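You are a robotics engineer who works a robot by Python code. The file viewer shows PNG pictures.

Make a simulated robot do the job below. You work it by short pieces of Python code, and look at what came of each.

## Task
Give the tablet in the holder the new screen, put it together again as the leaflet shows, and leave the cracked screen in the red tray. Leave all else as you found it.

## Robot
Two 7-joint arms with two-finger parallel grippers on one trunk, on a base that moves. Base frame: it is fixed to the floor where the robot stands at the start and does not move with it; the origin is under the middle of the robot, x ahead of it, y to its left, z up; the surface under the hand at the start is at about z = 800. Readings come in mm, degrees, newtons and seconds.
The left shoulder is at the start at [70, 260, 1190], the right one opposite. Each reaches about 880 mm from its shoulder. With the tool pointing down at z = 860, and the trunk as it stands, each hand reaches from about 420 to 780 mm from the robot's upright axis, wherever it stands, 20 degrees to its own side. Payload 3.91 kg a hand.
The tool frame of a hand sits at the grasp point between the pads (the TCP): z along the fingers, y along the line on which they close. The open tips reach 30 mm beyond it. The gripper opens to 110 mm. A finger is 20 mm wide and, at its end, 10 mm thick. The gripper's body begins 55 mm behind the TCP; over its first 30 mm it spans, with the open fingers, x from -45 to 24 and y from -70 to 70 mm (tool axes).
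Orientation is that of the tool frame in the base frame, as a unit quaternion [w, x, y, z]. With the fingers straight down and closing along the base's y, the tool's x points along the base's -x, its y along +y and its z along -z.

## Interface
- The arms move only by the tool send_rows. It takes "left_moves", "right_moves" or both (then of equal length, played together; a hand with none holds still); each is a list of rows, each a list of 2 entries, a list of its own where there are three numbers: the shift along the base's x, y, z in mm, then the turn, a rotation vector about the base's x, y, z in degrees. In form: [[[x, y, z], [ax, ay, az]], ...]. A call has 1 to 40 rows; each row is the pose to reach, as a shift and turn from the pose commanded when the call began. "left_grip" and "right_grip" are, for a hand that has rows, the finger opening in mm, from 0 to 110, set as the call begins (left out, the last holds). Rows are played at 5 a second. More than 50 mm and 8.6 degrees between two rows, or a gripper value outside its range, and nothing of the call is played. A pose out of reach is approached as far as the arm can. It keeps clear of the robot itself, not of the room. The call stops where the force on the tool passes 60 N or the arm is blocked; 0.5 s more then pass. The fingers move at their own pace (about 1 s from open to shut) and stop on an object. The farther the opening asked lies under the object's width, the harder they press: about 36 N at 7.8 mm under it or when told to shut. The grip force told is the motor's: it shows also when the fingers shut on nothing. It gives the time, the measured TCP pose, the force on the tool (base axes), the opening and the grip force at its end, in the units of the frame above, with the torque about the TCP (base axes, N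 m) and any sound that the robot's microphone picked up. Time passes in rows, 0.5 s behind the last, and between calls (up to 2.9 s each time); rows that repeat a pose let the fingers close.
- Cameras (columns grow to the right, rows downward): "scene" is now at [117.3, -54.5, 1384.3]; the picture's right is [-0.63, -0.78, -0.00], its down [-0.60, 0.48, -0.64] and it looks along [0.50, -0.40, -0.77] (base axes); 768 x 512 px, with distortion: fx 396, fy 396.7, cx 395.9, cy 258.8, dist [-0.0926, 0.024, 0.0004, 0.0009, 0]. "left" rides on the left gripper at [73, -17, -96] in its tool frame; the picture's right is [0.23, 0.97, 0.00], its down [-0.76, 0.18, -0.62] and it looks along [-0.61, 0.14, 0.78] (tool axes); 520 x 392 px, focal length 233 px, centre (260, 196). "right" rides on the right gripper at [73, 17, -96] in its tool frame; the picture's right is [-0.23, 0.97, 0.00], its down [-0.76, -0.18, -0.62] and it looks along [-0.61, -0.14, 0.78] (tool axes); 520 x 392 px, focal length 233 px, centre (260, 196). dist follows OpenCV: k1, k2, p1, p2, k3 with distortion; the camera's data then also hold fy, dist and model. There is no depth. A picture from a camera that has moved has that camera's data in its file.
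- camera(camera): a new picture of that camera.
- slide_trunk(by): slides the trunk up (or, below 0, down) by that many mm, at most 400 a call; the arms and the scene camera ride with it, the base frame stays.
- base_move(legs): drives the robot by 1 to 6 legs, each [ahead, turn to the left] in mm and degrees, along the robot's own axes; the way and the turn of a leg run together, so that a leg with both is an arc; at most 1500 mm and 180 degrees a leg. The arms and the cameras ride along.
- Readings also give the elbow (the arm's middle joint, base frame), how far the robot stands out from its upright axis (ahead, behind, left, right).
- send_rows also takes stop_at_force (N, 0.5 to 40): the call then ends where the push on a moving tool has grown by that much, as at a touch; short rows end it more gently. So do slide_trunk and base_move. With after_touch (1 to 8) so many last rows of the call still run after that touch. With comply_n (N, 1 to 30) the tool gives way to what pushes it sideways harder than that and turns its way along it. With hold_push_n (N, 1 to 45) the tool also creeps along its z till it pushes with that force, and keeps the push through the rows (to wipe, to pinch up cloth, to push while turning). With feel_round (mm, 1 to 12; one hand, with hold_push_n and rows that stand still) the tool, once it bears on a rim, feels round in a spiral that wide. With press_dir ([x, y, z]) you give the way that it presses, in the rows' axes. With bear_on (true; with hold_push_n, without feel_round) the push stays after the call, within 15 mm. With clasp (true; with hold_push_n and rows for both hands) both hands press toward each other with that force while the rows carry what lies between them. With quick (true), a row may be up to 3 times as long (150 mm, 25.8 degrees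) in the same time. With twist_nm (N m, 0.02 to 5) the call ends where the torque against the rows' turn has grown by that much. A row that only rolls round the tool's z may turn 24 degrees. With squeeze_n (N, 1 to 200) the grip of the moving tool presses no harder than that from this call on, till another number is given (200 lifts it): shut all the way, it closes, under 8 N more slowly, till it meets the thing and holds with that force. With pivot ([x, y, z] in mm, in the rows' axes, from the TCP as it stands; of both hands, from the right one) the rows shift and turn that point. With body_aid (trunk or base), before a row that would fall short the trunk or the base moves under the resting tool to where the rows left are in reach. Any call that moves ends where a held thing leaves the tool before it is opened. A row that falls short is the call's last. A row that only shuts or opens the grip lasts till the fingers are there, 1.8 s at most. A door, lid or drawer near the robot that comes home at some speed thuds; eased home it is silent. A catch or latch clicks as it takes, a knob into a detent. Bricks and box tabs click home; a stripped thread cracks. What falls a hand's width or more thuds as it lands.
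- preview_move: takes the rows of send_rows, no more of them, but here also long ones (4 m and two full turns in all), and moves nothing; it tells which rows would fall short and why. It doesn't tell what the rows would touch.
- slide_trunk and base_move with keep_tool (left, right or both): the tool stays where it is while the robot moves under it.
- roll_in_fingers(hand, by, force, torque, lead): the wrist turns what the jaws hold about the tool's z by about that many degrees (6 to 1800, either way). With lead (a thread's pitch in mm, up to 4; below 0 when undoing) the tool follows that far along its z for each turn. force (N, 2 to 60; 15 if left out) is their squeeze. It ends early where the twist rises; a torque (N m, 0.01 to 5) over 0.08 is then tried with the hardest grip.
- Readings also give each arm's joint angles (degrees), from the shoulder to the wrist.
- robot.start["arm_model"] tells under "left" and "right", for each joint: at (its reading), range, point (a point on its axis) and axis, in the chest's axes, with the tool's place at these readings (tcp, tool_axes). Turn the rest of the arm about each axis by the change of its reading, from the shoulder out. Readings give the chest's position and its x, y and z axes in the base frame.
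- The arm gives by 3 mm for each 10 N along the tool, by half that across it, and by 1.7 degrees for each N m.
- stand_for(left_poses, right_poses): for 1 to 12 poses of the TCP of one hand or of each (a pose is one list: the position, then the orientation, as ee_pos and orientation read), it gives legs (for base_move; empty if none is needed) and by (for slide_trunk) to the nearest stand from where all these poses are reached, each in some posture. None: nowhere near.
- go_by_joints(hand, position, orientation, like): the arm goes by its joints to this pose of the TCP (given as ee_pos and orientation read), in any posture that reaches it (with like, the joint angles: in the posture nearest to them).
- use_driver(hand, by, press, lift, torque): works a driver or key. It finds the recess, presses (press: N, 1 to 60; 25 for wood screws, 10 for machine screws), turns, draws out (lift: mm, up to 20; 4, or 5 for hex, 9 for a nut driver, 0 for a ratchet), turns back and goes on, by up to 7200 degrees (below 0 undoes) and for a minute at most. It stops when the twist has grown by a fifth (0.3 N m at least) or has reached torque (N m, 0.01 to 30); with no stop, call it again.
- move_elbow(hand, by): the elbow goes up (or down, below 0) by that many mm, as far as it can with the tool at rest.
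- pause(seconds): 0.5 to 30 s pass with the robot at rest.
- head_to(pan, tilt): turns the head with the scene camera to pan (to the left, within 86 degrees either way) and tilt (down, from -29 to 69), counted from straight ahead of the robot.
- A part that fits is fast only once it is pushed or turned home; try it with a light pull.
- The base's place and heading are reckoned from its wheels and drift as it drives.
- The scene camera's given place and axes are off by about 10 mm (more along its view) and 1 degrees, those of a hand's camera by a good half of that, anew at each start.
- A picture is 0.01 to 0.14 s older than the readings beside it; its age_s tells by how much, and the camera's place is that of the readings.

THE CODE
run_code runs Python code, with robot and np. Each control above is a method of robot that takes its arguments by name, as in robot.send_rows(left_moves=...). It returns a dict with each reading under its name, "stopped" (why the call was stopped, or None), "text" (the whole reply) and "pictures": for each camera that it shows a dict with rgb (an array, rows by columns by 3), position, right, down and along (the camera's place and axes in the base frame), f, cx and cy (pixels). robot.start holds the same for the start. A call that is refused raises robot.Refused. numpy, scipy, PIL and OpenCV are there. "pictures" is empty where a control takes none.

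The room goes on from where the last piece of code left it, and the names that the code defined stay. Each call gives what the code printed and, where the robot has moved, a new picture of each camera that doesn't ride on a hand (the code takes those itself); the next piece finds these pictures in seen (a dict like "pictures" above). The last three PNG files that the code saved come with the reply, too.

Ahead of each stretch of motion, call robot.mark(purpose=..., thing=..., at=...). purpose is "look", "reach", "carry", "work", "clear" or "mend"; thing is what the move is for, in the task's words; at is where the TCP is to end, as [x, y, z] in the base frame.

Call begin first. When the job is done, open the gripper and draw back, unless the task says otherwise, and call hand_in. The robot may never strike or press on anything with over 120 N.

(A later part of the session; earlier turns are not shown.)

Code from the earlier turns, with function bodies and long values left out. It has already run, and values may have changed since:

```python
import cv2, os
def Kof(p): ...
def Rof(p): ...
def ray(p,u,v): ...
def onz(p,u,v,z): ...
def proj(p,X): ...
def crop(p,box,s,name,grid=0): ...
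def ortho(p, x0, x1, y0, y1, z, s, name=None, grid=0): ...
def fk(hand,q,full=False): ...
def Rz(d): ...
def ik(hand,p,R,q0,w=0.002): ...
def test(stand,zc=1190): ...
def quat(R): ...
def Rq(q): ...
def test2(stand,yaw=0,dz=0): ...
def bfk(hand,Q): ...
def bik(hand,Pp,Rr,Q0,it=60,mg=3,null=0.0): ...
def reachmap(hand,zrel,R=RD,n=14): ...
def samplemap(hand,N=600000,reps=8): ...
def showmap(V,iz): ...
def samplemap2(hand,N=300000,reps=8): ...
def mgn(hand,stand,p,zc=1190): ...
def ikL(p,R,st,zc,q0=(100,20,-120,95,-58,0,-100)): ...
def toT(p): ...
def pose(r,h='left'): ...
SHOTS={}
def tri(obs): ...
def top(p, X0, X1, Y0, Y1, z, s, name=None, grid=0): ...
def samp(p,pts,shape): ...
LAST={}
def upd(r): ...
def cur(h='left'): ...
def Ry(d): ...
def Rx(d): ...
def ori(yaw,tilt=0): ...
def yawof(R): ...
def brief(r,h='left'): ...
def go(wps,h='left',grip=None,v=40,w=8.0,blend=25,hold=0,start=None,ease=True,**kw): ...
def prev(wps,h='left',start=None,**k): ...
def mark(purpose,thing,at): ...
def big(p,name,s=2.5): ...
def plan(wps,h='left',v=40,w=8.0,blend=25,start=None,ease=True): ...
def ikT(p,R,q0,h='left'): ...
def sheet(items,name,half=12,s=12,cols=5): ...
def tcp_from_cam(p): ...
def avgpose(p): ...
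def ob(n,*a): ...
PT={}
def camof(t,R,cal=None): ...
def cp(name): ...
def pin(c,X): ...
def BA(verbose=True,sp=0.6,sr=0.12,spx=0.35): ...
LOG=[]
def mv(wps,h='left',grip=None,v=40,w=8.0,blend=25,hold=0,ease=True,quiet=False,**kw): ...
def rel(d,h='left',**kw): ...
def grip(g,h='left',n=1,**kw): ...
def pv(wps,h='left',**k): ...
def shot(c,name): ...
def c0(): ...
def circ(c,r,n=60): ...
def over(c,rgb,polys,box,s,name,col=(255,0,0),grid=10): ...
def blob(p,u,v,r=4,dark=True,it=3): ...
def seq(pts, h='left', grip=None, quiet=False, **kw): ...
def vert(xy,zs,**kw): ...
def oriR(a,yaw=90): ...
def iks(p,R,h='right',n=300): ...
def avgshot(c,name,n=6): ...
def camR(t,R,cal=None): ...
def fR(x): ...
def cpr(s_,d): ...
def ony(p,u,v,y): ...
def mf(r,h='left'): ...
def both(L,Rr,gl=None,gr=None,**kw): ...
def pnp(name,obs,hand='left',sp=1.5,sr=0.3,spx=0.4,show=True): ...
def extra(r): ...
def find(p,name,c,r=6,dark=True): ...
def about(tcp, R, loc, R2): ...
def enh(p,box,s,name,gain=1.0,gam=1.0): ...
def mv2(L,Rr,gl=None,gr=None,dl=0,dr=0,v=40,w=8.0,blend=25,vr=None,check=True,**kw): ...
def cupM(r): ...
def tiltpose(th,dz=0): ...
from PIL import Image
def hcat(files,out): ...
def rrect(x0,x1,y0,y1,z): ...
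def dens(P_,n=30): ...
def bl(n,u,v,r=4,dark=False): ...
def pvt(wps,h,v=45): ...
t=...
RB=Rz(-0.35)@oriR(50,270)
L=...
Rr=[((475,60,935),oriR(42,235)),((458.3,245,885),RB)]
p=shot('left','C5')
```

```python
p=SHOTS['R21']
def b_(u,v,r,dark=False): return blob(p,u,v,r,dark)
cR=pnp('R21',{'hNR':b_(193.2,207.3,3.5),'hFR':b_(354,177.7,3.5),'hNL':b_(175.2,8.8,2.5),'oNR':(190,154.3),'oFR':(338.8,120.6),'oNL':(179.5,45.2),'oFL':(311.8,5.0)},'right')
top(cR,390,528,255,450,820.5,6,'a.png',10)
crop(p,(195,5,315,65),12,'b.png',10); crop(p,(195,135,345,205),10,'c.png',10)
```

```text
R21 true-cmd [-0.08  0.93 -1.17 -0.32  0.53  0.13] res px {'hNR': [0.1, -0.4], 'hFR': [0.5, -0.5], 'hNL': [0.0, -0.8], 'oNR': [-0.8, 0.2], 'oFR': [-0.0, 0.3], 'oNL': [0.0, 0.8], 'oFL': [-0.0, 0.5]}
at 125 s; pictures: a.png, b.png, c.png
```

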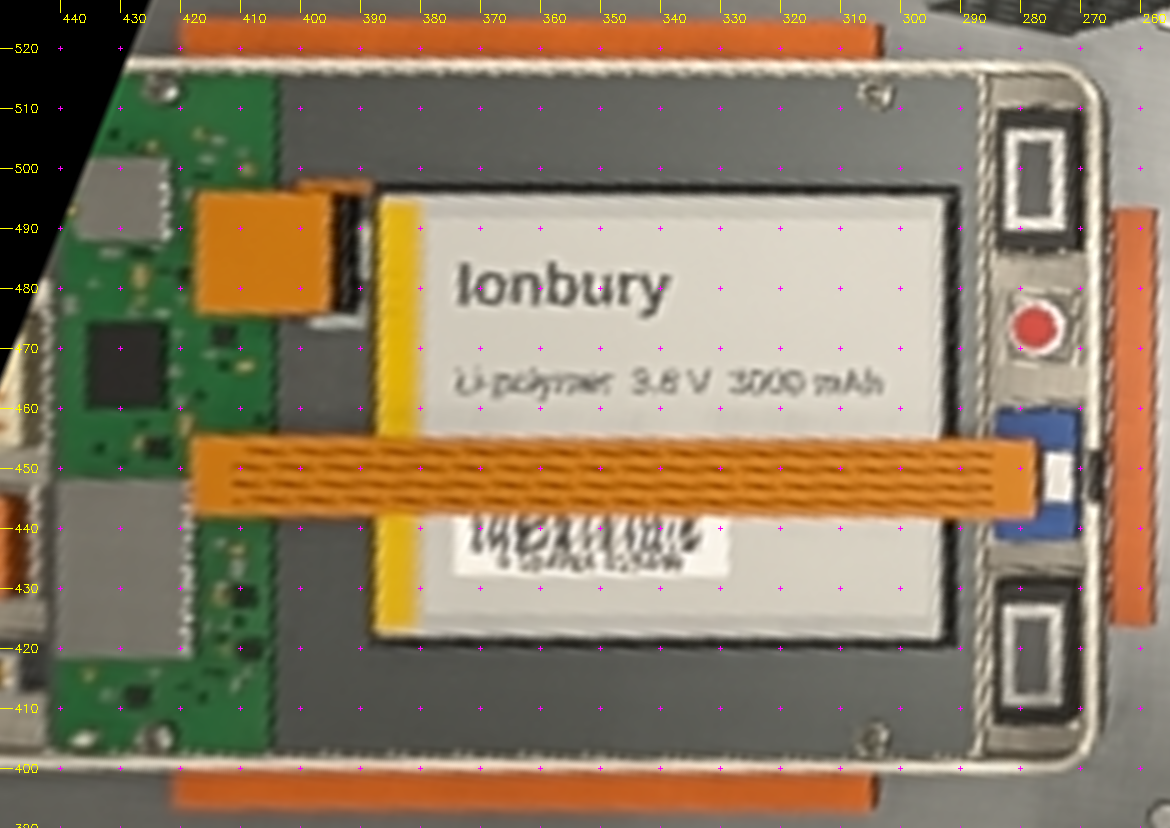

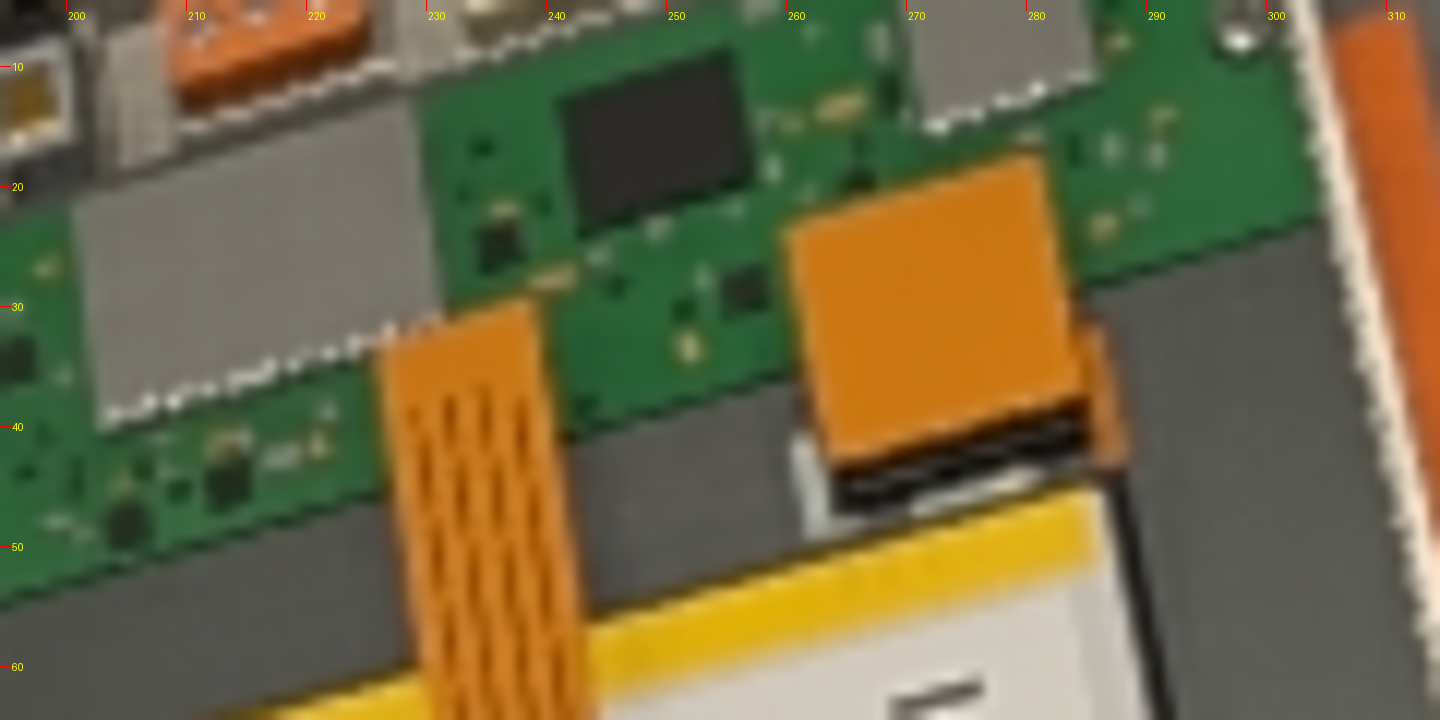

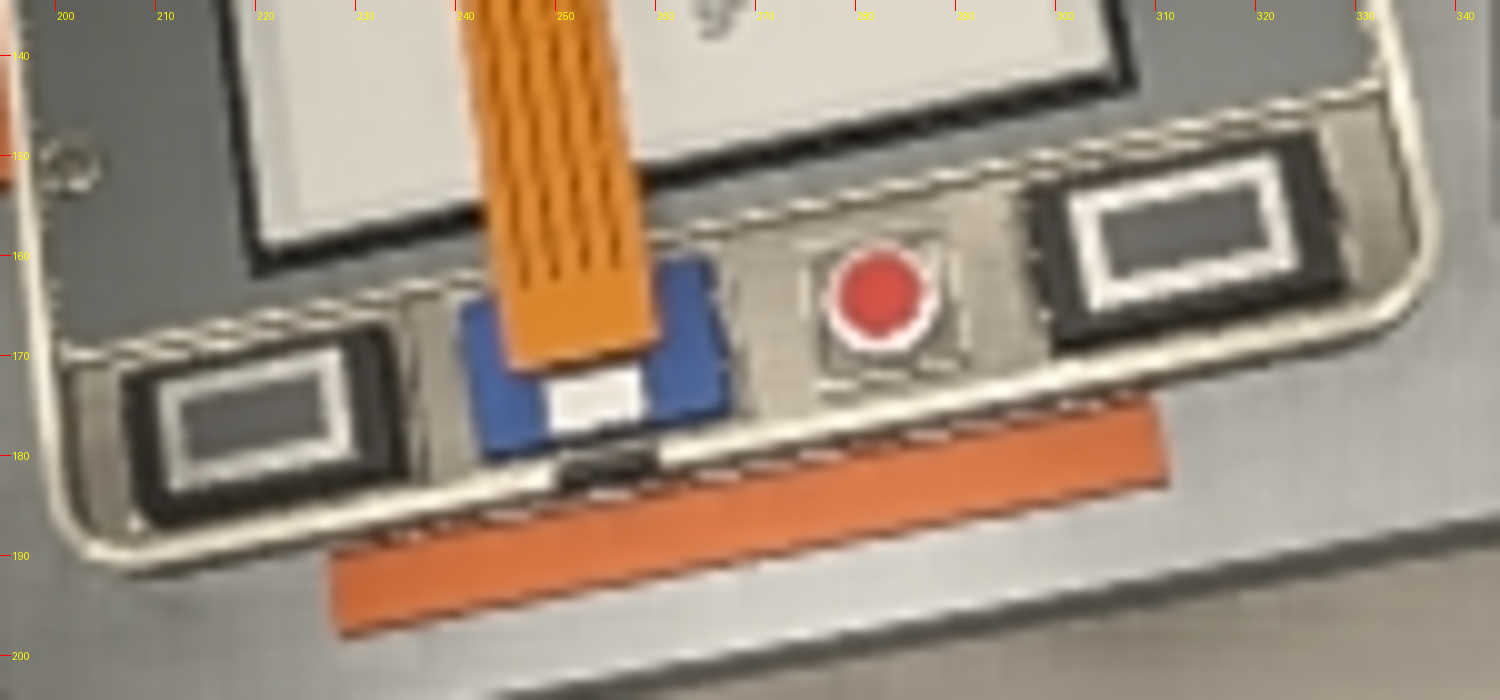

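```python
def ncc(a,b):
    a=a-a.mean(); b=b-b.mean(); return (a*b).sum()/np.sqrt((a*a).sum()*(b*b).sum()+1e-9)
def sweep(c1,c2,X0,X1,Y0,Y1,zs=np.arange(811,825,0.1),ch=None):
    sc=[]
    for z in zs:
        a=top(c1,X0,X1,Y0,Y1,z,3).astype(float); b=top(c2,X0,X1,Y0,Y1,z,3).astype(float)
        if ch is None: a=a.mean(2); b=b.mean(2)
        else: a=a@ch; b=b@ch
        hp=lambda x: cv2.GaussianBlur(x,(0,0),1.5)-cv2.GaussianBlur(x,(0,0),9)
        sc.append(ncc(hp(a),hp(b)))
    i=np.argmax(sc); return round(zs[i],1),round(sc[i],2)
c1,c2,c3=cp('C1'),cp('C2'),cp('C3')
print('text',sweep(c1,cR,475,488,335,377),'text2',sweep(c1,cR,460,470,322,377))
yb=np.array([1,1,-2.]); gr=np.array([-1,2,-1.]); ob_=np.array([1,0,-1.])
print('yellow',sweep(c1,cR,460,490,375,385,ch=yb),sweep(c2,cR,484,493,375,385,ch=yb),sweep(c2,c1,484,493,375,385,ch=yb))
print('short flex left edge',sweep(c2,cR,479,493,412,423,ch=ob_),'right edge',sweep(c2,cR,479,493,391,400,ch=ob_))
print('long flex left edge',sweep(c2,cR,449,455,412,422,ch=ob_),'stripes',sweep(c2,cR,443.5,454,404,414))
print('board edge',sweep(c2,cR,415,438,404,413,ch=gr),sweep(c2,cR,500,512,404,413,ch=gr),'smd',sweep(c2,cR,456,474,409,424))
print('black chip',sweep(c2,cR,462,472,422,441),'shield',sweep(c2,cR,422,440,416,424,ch=gr),sweep(c2,c3,420,428,438,446,ch=gr))
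print('stop ends',sweep(c1,cR,520,526,302,312,ch=ob_),sweep(c2,cR,391,397,422,432,ch=ob_),sweep(c2,c3,391,397,422,432,ch=ob_))
print('antenna',sweep(c2,c3,466,475,451,462,ch=ob_),'orange',sweep(c2,c3,428,444,451,462),'rib',sweep(c2,c3,482,510,445.5,449.5),'boardL',sweep(c2,c3,490,512,441,446,ch=gr))
print('screws',sweep(c1,cR,401.5,408,300,310),sweep(c1,cR,509,515.5,300,310))
```

```text
text (np.float64(820.1), np.float64(0.94)) text2 (np.float64(820.1), np.float64(0.89))
yellow (np.float64(820.5), np.float64(0.96)) (np.float64(820.1), np.float64(0.99)) (np.float64(819.3), np.float64(0.98))
short flex left edge (np.float64(820.3), np.float64(0.96)) right edge (np.float64(820.1), np.float64(0.98))
long flex left edge (np.float64(820.9), np.float64(0.97)) stripes (np.float64(821.4), np.float64(0.59))
board edge (np.float64(817.4), np.float64(0.94)) (np.float64(816.9), np.float64(0.96)) smd (np.float64(817.7), np.float64(0.67))
black chip (np.float64(817.8), np.float64(0.78)) shield (np.float64(818.3), np.float64(0.92)) (np.float64(817.3), np.float64(0.94))
stop ends (np.float64(813.5), np.float64(0.99)) (np.float64(814.2), np.float64(0.93)) (np.float64(812.4), np.float64(0.97))
antenna (np.float64(817.5), np.float64(0.97)) orange (np.float64(818.2), np.float64(0.96)) rib (np.float64(815.7), np.float64(0.9)) boardL (np.float64(817.4), np.float64(0.99))
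screws (np.float64(815.2), np.float64(0.69)) (np.float64(824.9), np.float64(0.48))
at 125 s; pictures: none, as the robot has not moved
```

```python
mark('clear','suction cup',(455,835,885))
grip(24)
Y0=269.65; RF=ori(Y0)
mark('reach','long flex',(448.8,408.3,849.1))
L=[((452,838.4,880),ori(250)),((478,815,915),ori(252)),((512,735,950),ori(256)),((495,640,925),ori(260)),((450,430,880),RF),((448.8,408.3,860),RF)]
Rr=[((458.2,305,868),RB),((458.3,318,853),RB)]
r=mv2(L,Rr,v=42,vr=12,blend=20)
p=avgshot('left','C6',8); crop(p,(160,20,400,220),6,'a.png',10)
p=avgshot('right','R22',4); Image.fromarray(p['rgb']).resize((1300,980),Image.LANCZOS).crop((0,0,1300,750)).save('b.png')
```

```text
t=125.4 left T=[451.37 838.61 845.3 ] yaw=249.8 z=[-0.003, -0.003, -1.0] F=[0.04 1.22 0.7 ] M=[-0.0, -0.01, 0.0] w=24.3 gf=0.1 q=[84.8, 70.2, -123.9, 56.2, -55.6, 19.0, -25.4] stop=None
   left joints allow a turn about the tool's z of: [150.0, -210.0]
t=128.7 left T=[448.88 407.65 858.  ] yaw=269.6 z=[-0.002, -0.002, -1.0] F=[-0.45  0.29 -0.6 ] M=[0.01, -0.01, -0.01] w=24.3 gf=0.0 q=[84.6, 45.0, -111.8, 118.8, -69.0, -15.3, 73.6] stop=None
   left joints allow a turn about the tool's z of: [250.0, -100.0]
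   right joints allow a turn about the tool's z of: [290.0, -90.0]
t=128.7 right T=[457.78 317.96 852.8 ] yaw=269.8 z=[0.005, 0.766, -0.642] F=[-0.22  0.45 -0.7 ] M=[0.06, -0.02, -0.02] w=109.8 gf=0.0 q=[75.5, -5.5, -119.7, 83.1, -10.0, -5.1, -100.3] stop=None
   left joints allow a turn about the tool's z of: [250.0, -100.0]
   right joints allow a turn about the tool's z of: [290.0, -90.0]
C6 camTCP-cmd [ 0.08 -1.39 -2.9 ] [-0.11  0.13 -0.11]
at 129 s; pictures: scene, a.png, b.png
```

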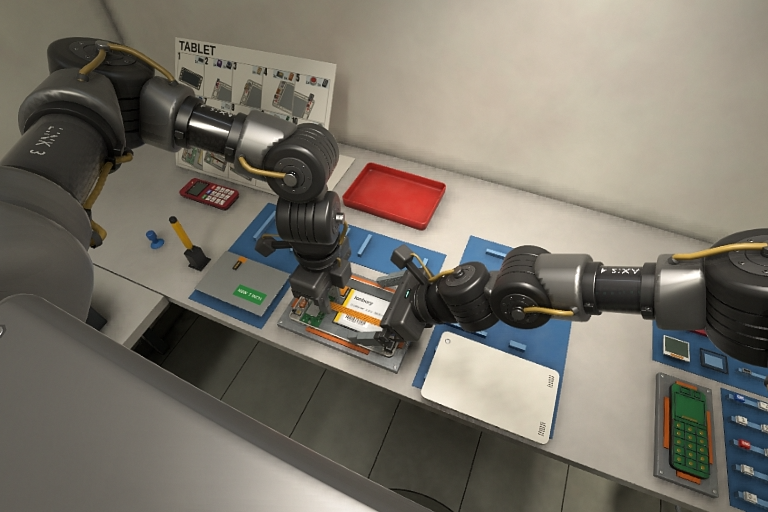

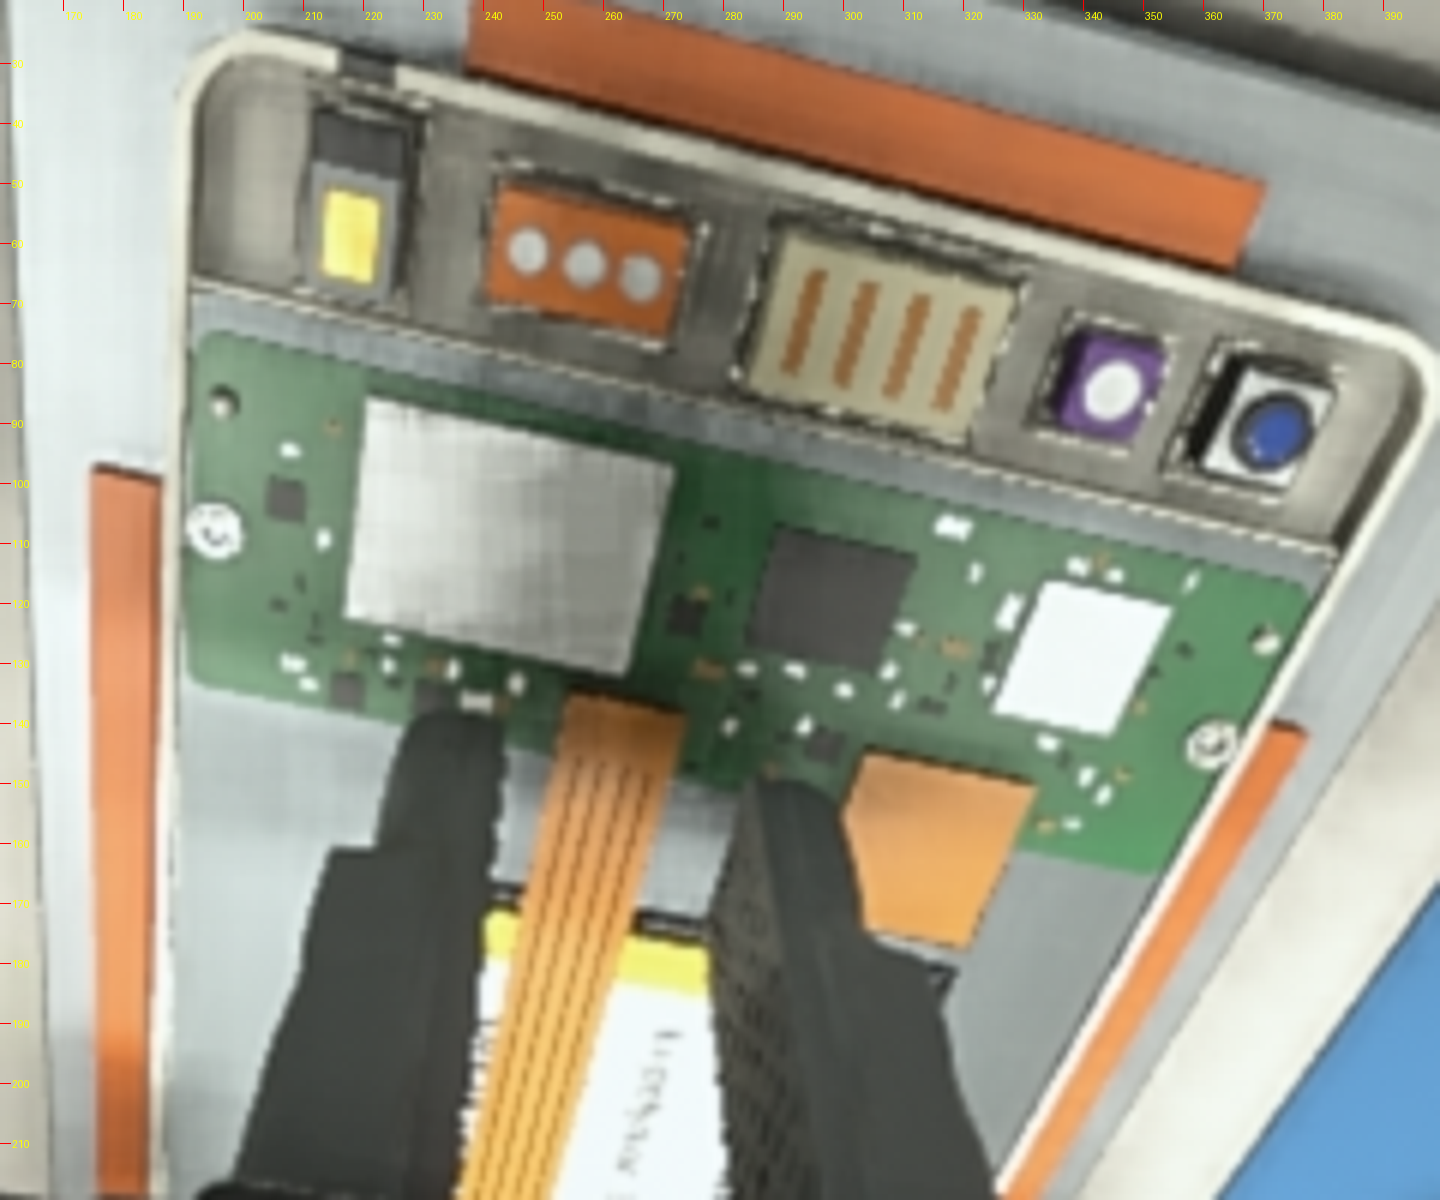

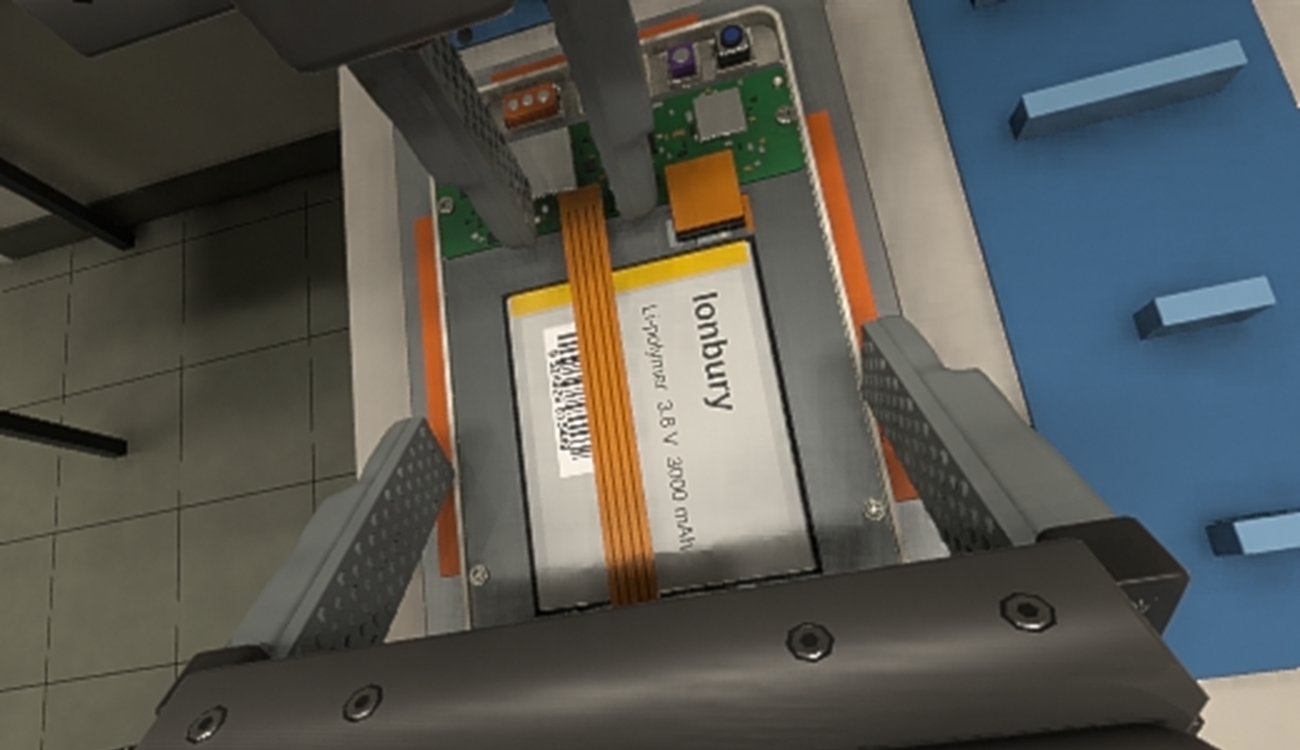

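```python
REF={}
def addref(n,c,P_=None,hx=4,hy=None):
    P_=np.array(PT[n] if P_ is None else P_,float); PT[n]=P_; REF.setdefault(n,[]).append((c,P_,hx,hy or hx))
def patch(c,P_,hx,hy,s=6):
    Xs=P_[0]-np.arange(-round(hx*s),round(hx*s)+1)/s; Ys=P_[1]-np.arange(-round(hy*s),round(hy*s)+1)/s
    Y,X=np.meshgrid(Ys,Xs); return samp(c,np.stack([X.ravel(),Y.ravel(),np.full(X.size,P_[2])],1),X.shape)
def match(c,n,m=3,s=6,off=(0,0,0)):
    best=None
    for cr,P_,hx,hy in REF[n]:
        Q=P_+np.array(off); uv=pin(c,Q)
        if not(6<uv[0]<514 and 6<uv[1]<386): continue
        a=patch(cr,P_,hx,hy,s).astype('f4'); b=patch(c,Q,hx+m,hy+m,s).astype('f4')
        a=cv2.GaussianBlur(a,(0,0),1.5); b=cv2.GaussianBlur(b,(0,0),1.5)
        M=cv2.matchTemplate(b,a,cv2.TM_CCOEFF_NORMED); i,j=np.unravel_index(M.argmax(),M.shape)
        if not(0<i<M.shape[0]-1 and 0<j<M.shape[1]-1): continue
        di=0.5*(M[i-1,j]-M[i+1,j])/(M[i-1,j]-2*M[i,j]+M[i+1,j]-1e-9); dj=0.5*(M[i,j-1]-M[i,j+1])/(M[i,j-1]-2*M[i,j]+M[i,j+1]-1e-9)
        d=np.array([-(i+di-(M.shape[0]-1)/2)/s,-(j+dj-(M.shape[1]-1)/2)/s,0])
        if best is None or M[i,j]>best[1]: best=(Q+d,float(M[i,j]))
    return best
def nomcam(name,hand='left'):
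    t,R=SHOTS[name]['cmd']; c=(camof if hand=='left' else camR)(t+np.array([0,0,-1.3]),R); c['rgb']=SHOTS[name]['rgb']; c['tcp']=t; c['R']=R; return c
def auto(name,names,hand='left',thr=0.8,show=True,sr=0.15,sp=1.5):
    c=nomcam(name,hand)
    for it in range(2):
        obs={}
        for n in names:
            b=match(c,n,3.5 if it==0 else 1.5)
            if b and b[1]>thr: obs[n]=pin(c,b[0])
        c=pnp(name,obs,hand,sp=sp,sr=sr,spx=0.3,show=(show and it==1))
    return c
c1,c2,c3=cp('C1'),cp('C2'),cp('C3')
for n in ('dot1','dot3'): addref(n,c2,None,2.6); addref(n,c3,None,2.6)
addref('dotp',c2,None,3.6); addref('dotp',c3,None,3.6)
addref('mk1',c2,None,3); addref('chNL',c2,None,2.5); addref('chFR',c2,None,2.5); addref('shNL',c2,None,2.5)
addref('oFL',c2,None,2.5); addref('oNL',c2,None,2.5); addref('oFL',c3,None,2.5); addref('oNL',c3,None,2.5); addref('oFR',c1,None,2.5); addref('oNR',c1,None,2.5)
addref('hNL',c3,None,3.6); addref('hFL',c3,None,3.6); addref('hNR',c1,None,3.6); addref('hFR',c1,None,3.6)
addref('ant',c2,(469,456.5,817.4),5.5); addref('smd1',c2,(503,419,817.5),4); addref('smd2',c2,(469,415,817.5),5); addref('smd3',c2,(492,441.5,817.5),3,2.2); addref('bchip',c2,(467,432,818),9,8)
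FR=['dot1','dot3','dotp','ant']; BD=['mk1','chNL','chFR','shNL','smd1','smd3','bchip']; HO=['oFL','oNL','oFR','oNR','hNL','hFL','hNR','hFR']
c=auto('C6',FR+BD+HO)
top(c,425,505,385,445,820.6,12,'a.png',5)
```

```text
C6 true-cmd [ 0.4  -1.85 -1.85 -0.05  0.14 -0.02] res px {'dot1': [0.0, 0.1], 'dot3': [0.1, 0.1], 'dotp': [0.1, 0.0], 'ant': [-0.1, -0.1], 'mk1': [-0.0, -0.2], 'chNL': [-0.0, -0.2], 'chFR': [0.2, -0.2], 'shNL': [0.1, -0.1], 'smd1': [0.1, -0.2], 'smd3': [0.1, -0.1], 'bchip': [0.0, 0.3], 'oFL': [-0.1, -0.0], 'oNL': [-0.3, 0.3], 'hFL': [-0.1, 0.4]}
at 129 s; pictures: a.png
```

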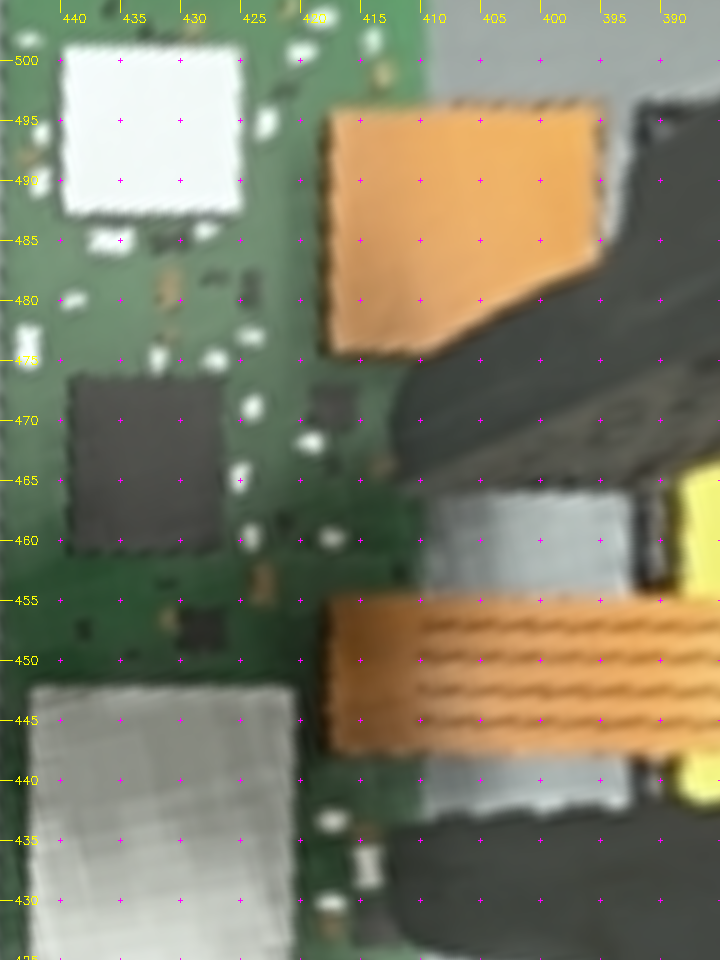

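```python
GLF=np.array([448.45,409.8,849.4])
mark('reach','long flex',GLF)
r=both([(448.5,409.6,855),(448.45,409.8,851),GLF,GLF,GLF],[(458.3,318,849),(458.3,318,846),(458.3,318,843.5),(458.3,318,843.5),(458.3,318,843.5)])
p=avgshot('left','C7',6); c=auto('C7',FR+BD+HO); crop(p,(200,90,340,200),8,'a.png',10)
p=avgshot('right','R23',4); Image.fromarray(p['rgb']).resize((1300,980),Image.LANCZOS).crop((250,0,1100,650)).save('b.png')
```

```text
t=129.8 left T=[447.92 410.49 848.7 ] yaw=269.5 z=[-0.002, -0.002, -1.0] F=[-0.65  0.33  0.4 ] M=[0.05, 0.01, 0.01] w=24.3 gf=0.0 q=[83.3, 45.3, -112.0, 117.7, -68.0, -16.2, 72.1] stop=None
   left joints allow a turn about the tool's z of: [250.0, -100.0]
   right joints allow a turn about the tool's z of: [280.0, -90.0]
t=129.8 right T=[457.82 319.18 843.7 ] yaw=270.0 z=[0.006, 0.768, -0.64] F=[ 1.   -0.61  4.2 ] M=[0.04, -0.03, 0.0] w=109.1 gf=0.2 q=[74.4, -5.7, -120.2, 81.9, -9.3, -4.7, -101.3] stop=None
   left joints allow a turn about the tool's z of: [250.0, -100.0]
   right joints allow a turn about the tool's z of: [280.0, -90.0]
mean L [ 0.17 -0.3  -0.03] R [-0.01  0.34  3.76]
C7 camTCP-cmd [ 0.52 -0.08 -1.83] [-0.15  0.1  -0.22]
C7 true-cmd [ 0.03 -0.33 -0.62 -0.06  0.09 -0.08] res px {'dot1': [0.1, 0.3], 'dot3': [0.0, -0.2], 'dotp': [0.2, 0.0], 'ant': [-0.1, -0.1], 'mk1': [-0.2, -0.3], 'chNL': [-0.1, -0.2], 'chFR': [0.2, -0.1], 'shNL': [-0.2, -0.2], 'smd1': [0.1, -0.3], 'smd3': [0.2, -0.0], 'bchip': [0.0, 0.4], 'oFL': [-0.0, 0.1], 'oNL': [-0.1, 0.4], 'hFL': [-0.2, 0.4]}
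at 130 s; pictures: scene, a.png, b.png
```

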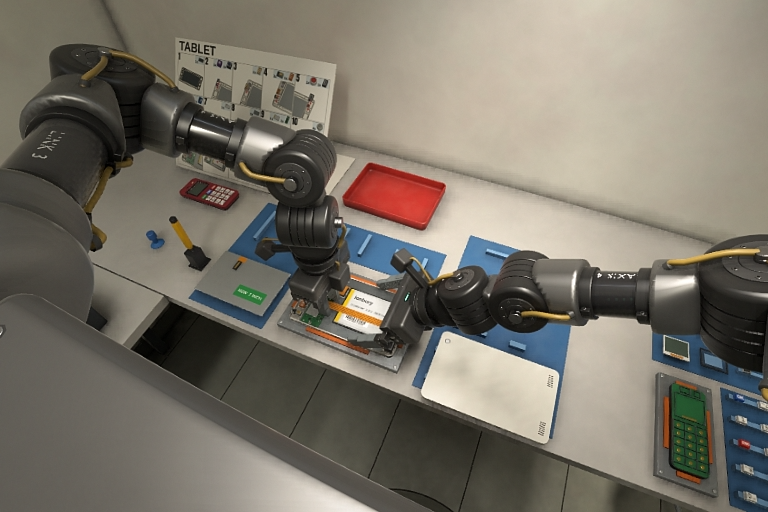

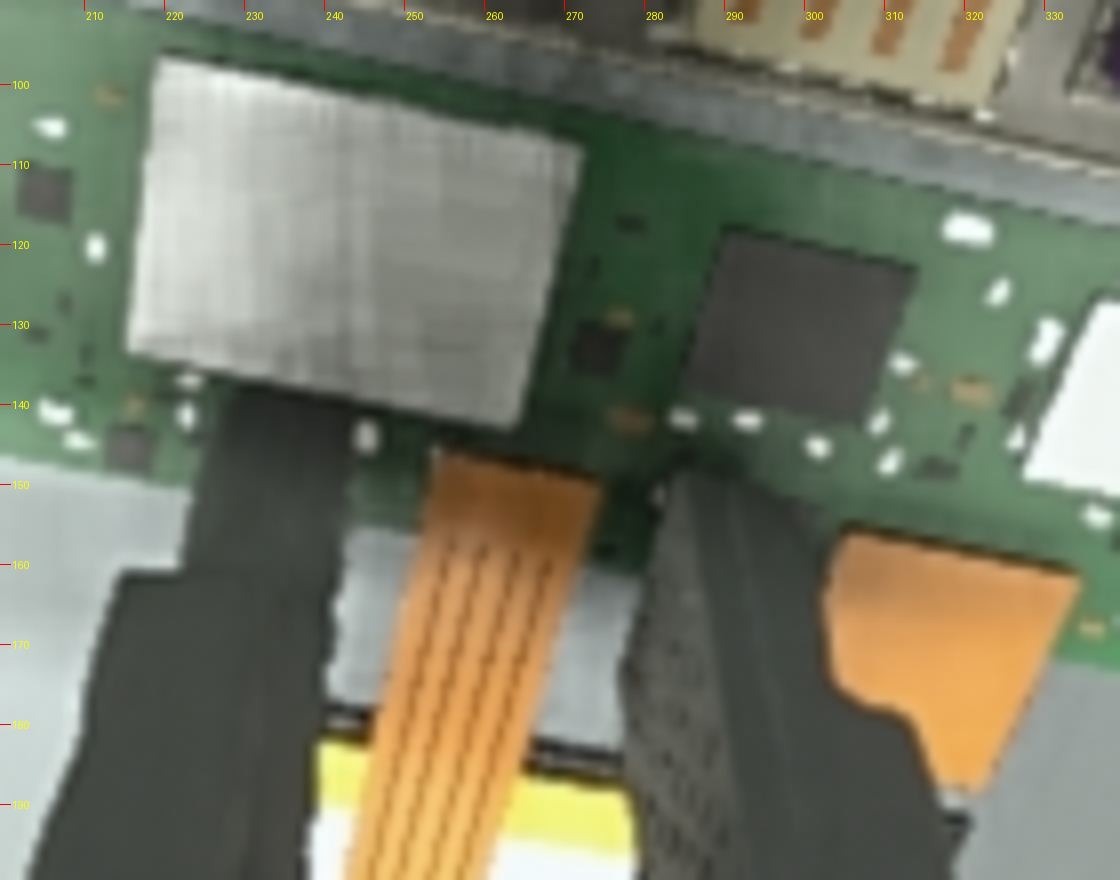

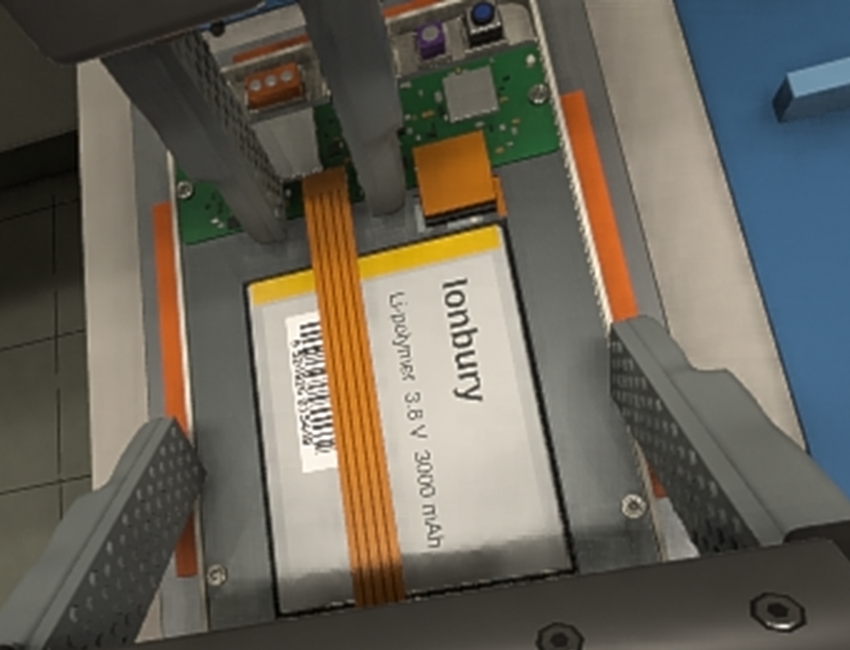

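```python
GLF=np.array([448.75,408.8,848.4])
r=both([GLF,GLF],[(458.3,318,841.5),(458.3,318,840)])
p=avgshot('left','C8',4); c=auto('C8',FR+BD+HO)
mark('work','long flex',GLF)
r=grip(0,squeeze_n=30)
p=avgshot('left','C9',6); c=auto('C9',FR+BD+HO); crop(p,(200,100,340,230),8,'a.png',10)
```

```text
t=130.5 left T=[448.53 407.41 848.1 ] yaw=269.5 z=[-0.0, -0.002, -1.0] F=[0.08 0.39 0.8 ] M=[0.0, 0.0, -0.04] w=24.4 gf=0.4 q=[83.1, 45.0, -112.0, 117.5, -67.8, -16.4, 72.1] stop=None
   left joints allow a turn about the tool's z of: [250.0, -100.0]
   right joints allow a turn about the tool's z of: [280.0, -90.0]
   heard: pop
t=130.5 right T=[457.9  319.06 843.2 ] yaw=269.9 z=[0.003, 0.771, -0.637] F=[-0.63 -0.08  8.3 ] M=[0.12, 0.07, 0.03] w=109.0 gf=0.0 q=[74.2, -5.6, -120.2, 81.6, -9.0, -4.3, -101.5] stop=None
   left joints allow a turn about the tool's z of: [250.0, -100.0]
   right joints allow a turn about the tool's z of: [280.0, -90.0]
   heard: pop
mean L None R None
C8 camTCP-cmd [-0.36 -1.03 -3.27] [-0.19  0.06 -0.18]
C8 true-cmd [-0.2  -0.74 -0.89  0.    0.05 -0.09] res px {'dot1': [0.1, 0.1], 'dot3': [-0.1, 0.3], 'dotp': [0.1, 0.1], 'ant': [-0.1, -0.1], 'mk1': [-0.3, -0.3], 'chNL': [-0.0, -0.2], 'chFR': [0.2, -0.1], 'shNL': [0.1, -0.5], 'smd1': [0.0, -0.3], 'smd3': [-0.1, -0.3], 'bchip': [0.2, 0.3], 'oFL': [-0.1, 0.1], 'oNL': [-0.1, 0.5], 'hFL': [0.1, 0.5]}
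t=131.5 left T=[448.51 407.31 848.2 ] yaw=269.6 z=[0.004, -0.0, -1.0] F=[ 0.98 -0.2   0.4 ] M=[0.06, -0.0, 0.0] w=12.3 gf=26.6 q=[83.1, 45.0, -112.0, 117.7, -67.9, -16.6, 72.3] stop=None
   left joints allow a turn about the tool's z of: [250.0, -100.0]
C9 camTCP-cmd [ 2.09 -1.49 -2.69] [ 0.03 -0.2  -0.23]
C9 true-cmd [-0.12 -0.8  -0.75 -0.    0.01 -0.08] res px {'dot1': [0.1, 0.1], 'dot3': [-0.1, 0.2], 'dotp': [0.1, 0.1], 'ant': [-0.1, -0.2], 'mk1': [-0.3, -0.3], 'chNL': [0.0, -0.1], 'chFR': [0.1, -0.2], 'shNL': [0.1, -0.3], 'smd1': [0.2, -0.2], 'smd3': [0.1, -0.2], 'bchip': [-0.1, 0.3], 'oFL': [-0.1, 0.1], 'oNL': [0.0, 0.4], 'hFL': [0.1, 0.4]}
at 132 s; pictures: scene, a.png
```

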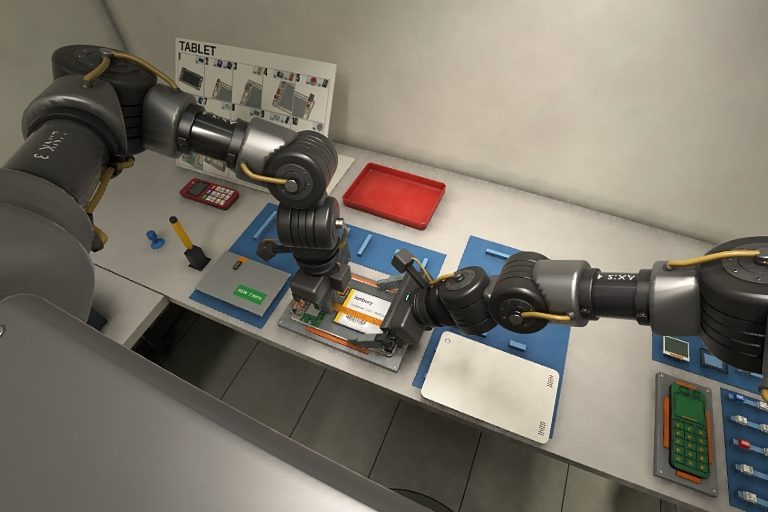

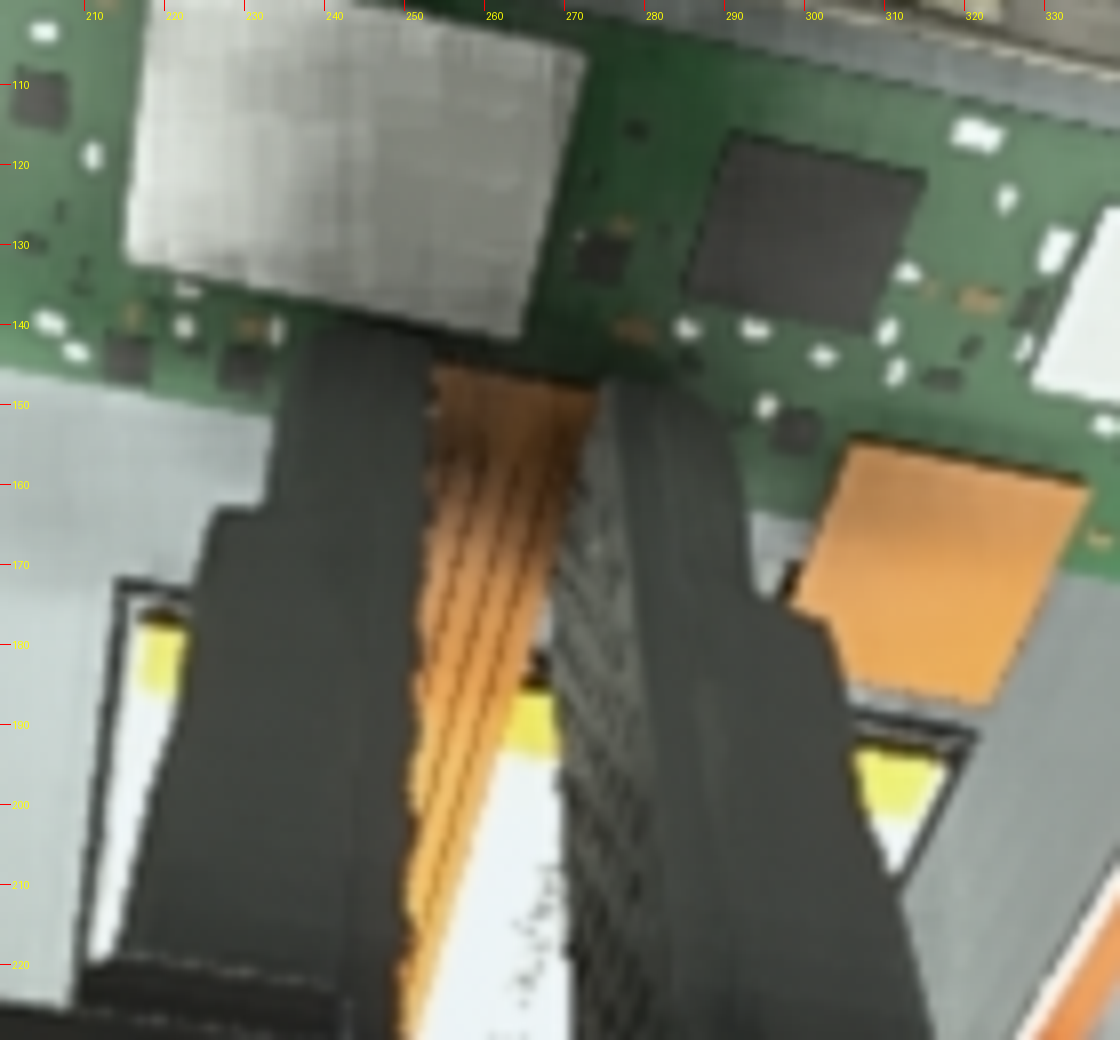

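```python
p=avgshot('right','R24',6)
enh(SHOTS['R23'],(150,10,400,260),3,'t1.png',1.3,0.8); enh(SHOTS['R24'],(150,10,400,260),3,'t2.png',1.3,0.8); hcat(['t1.png','t2.png'],'a.png')
p=avgshot('scene','S9',4); enh(p,(120,200,460,390),4.5,'b.png',1.0,0.8)
for l in LOG:
    t=l[1]['text']
    if 'heard' in t: print(l[1]['clock'],np.round(l[0][0],1),[x for x in t.split('\n') if 'heard' in x])
```

```text
100.5 [458.  276.  854.5] ['heard: pop']
at 132 s; pictures: a.png, b.png
```

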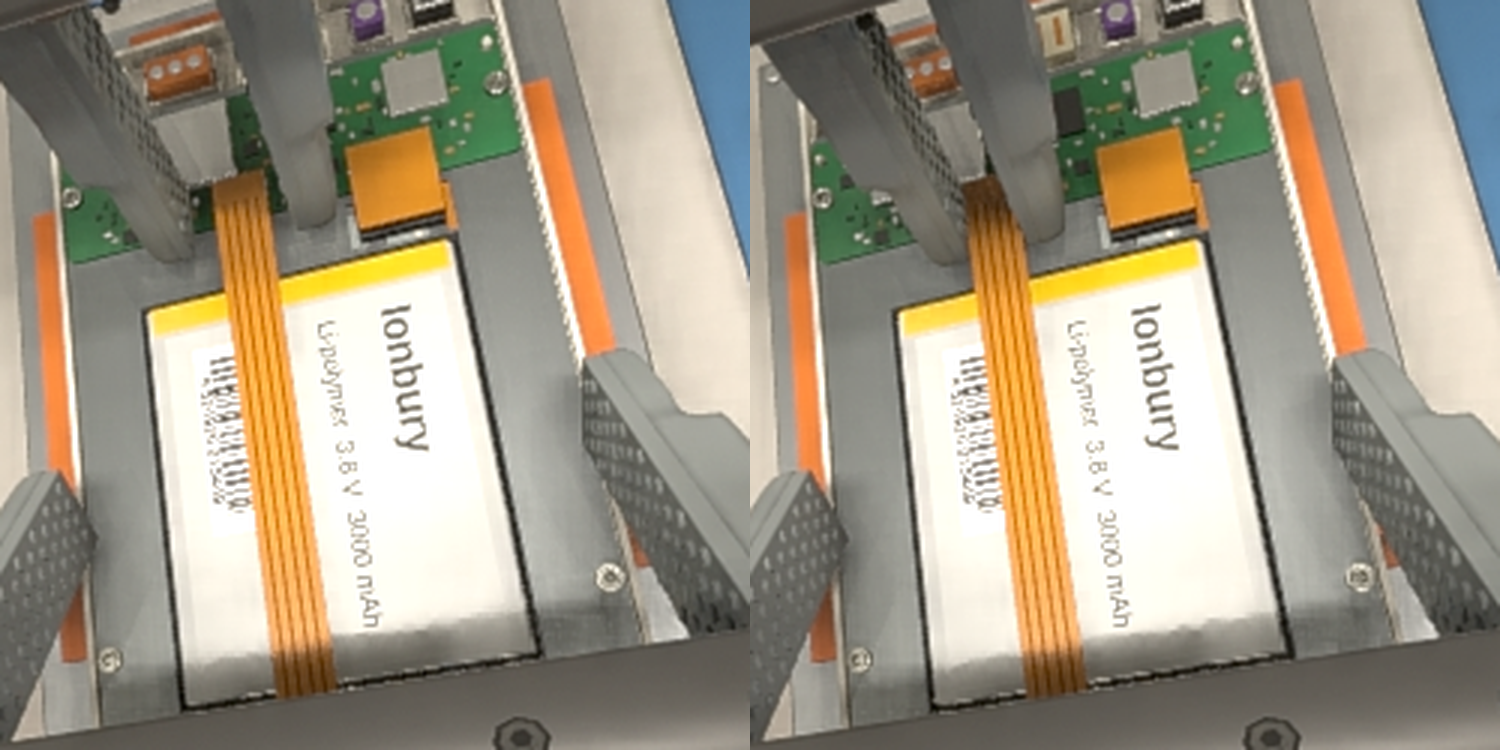

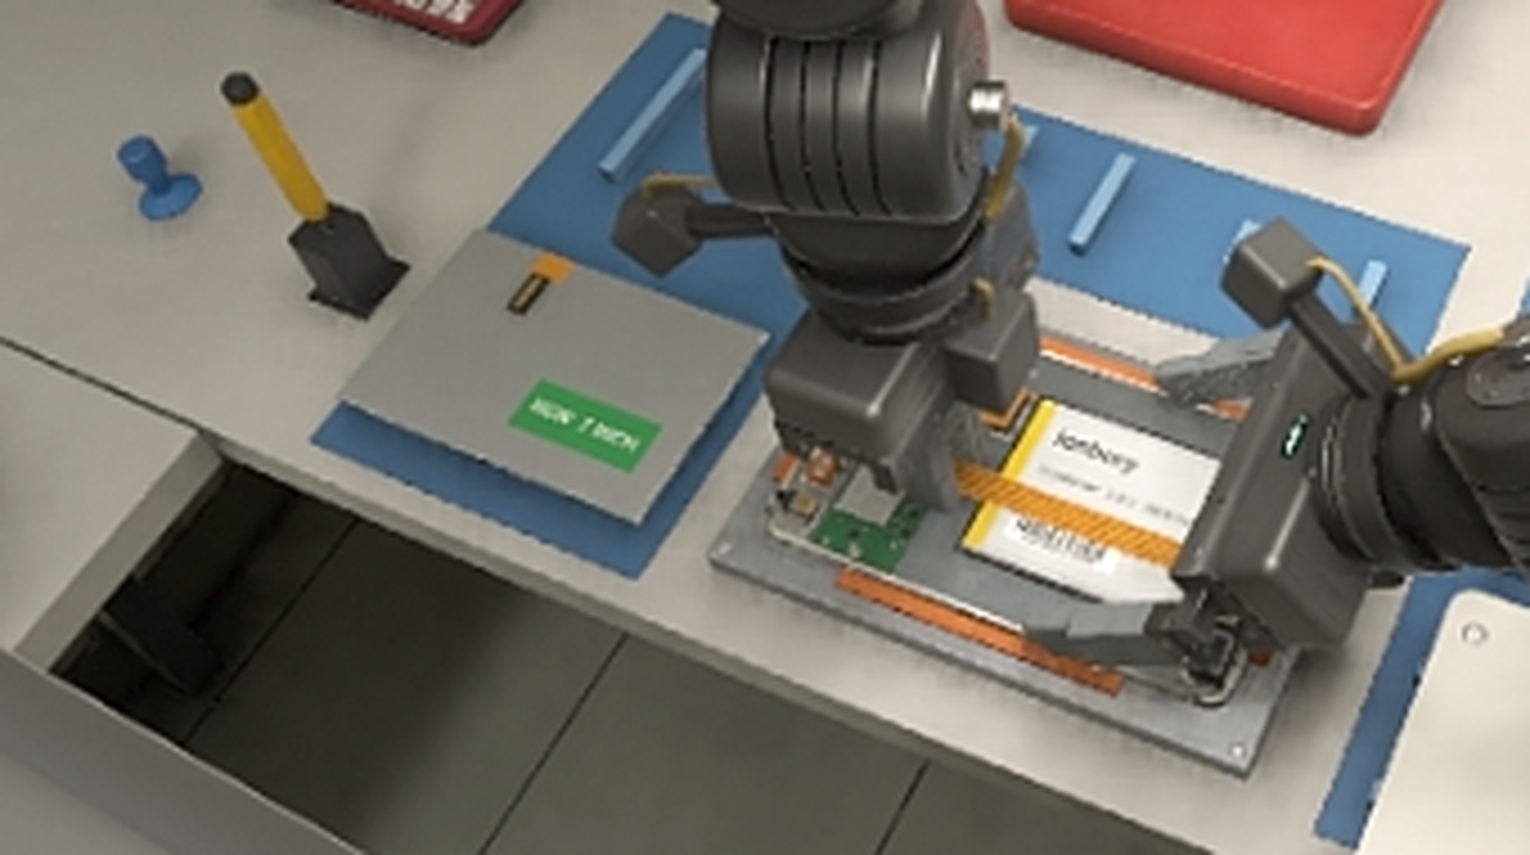

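```python
brief(LAST,'right')
addref('txt1',c1,(481,355,820.0),7,20); addref('txt2',c1,(464.5,350,820.0),3.5,22); addref('ycF',c1,(494.5,383,820),4,6); addref('ycN',c1,(423,383,820),4,6)
cR=auto('R24',FR+BD+HO+['txt1','txt2','ycN'],'right',thr=0.6,sr=0.4,sp=2.5)
t,R=cR['tcp'],cR['R']; print(t,[t+R@np.array([-9.55,s*54.5,29.8]) for s in (-1,1)])
over(cR,SHOTS['R24']['rgb'],[[t+R@np.array([sx*9.55,s*54.5,29.8])] for s in (-1,1) for sx in (-1,1)]+[dens(np.array([[400.4,300,818.3],[400.9,400,818.3]])),dens(np.array([[516.1,300,818.3],[516.6,400,818.3]]))],(150,110,400,240),6,'a.png')
```

```text
t=131.5 right T=[457.9  319.06 843.2 ] yaw=269.9 z=[0.003, 0.772, -0.635] F=[-0.8   0.06  8.5 ] M=[0.11, 0.03, 0.01] w=109.0 gf=0.0 q=[74.2, -5.5, -120.2, 81.7, -9.0, -4.3, -101.5] stop=None
   left joints allow a turn about the tool's z of: [250.0, -100.0]
R24 true-cmd [-0.79  2.09  4.06 -3.14 -1.52 -0.06] res px {'shNL': [0.4, -1.6], 'oFL': [-0.3, -0.1], 'oNL': [0.7, 0.5], 'oNR': [-0.2, 0.9], 'txt1': [-0.3, -0.2]}
[457.51 320.09 844.06] [array([403.86, 335.65, 815.26]), array([512.82, 334.95, 818.19])]
at 132 s; pictures: a.png
```

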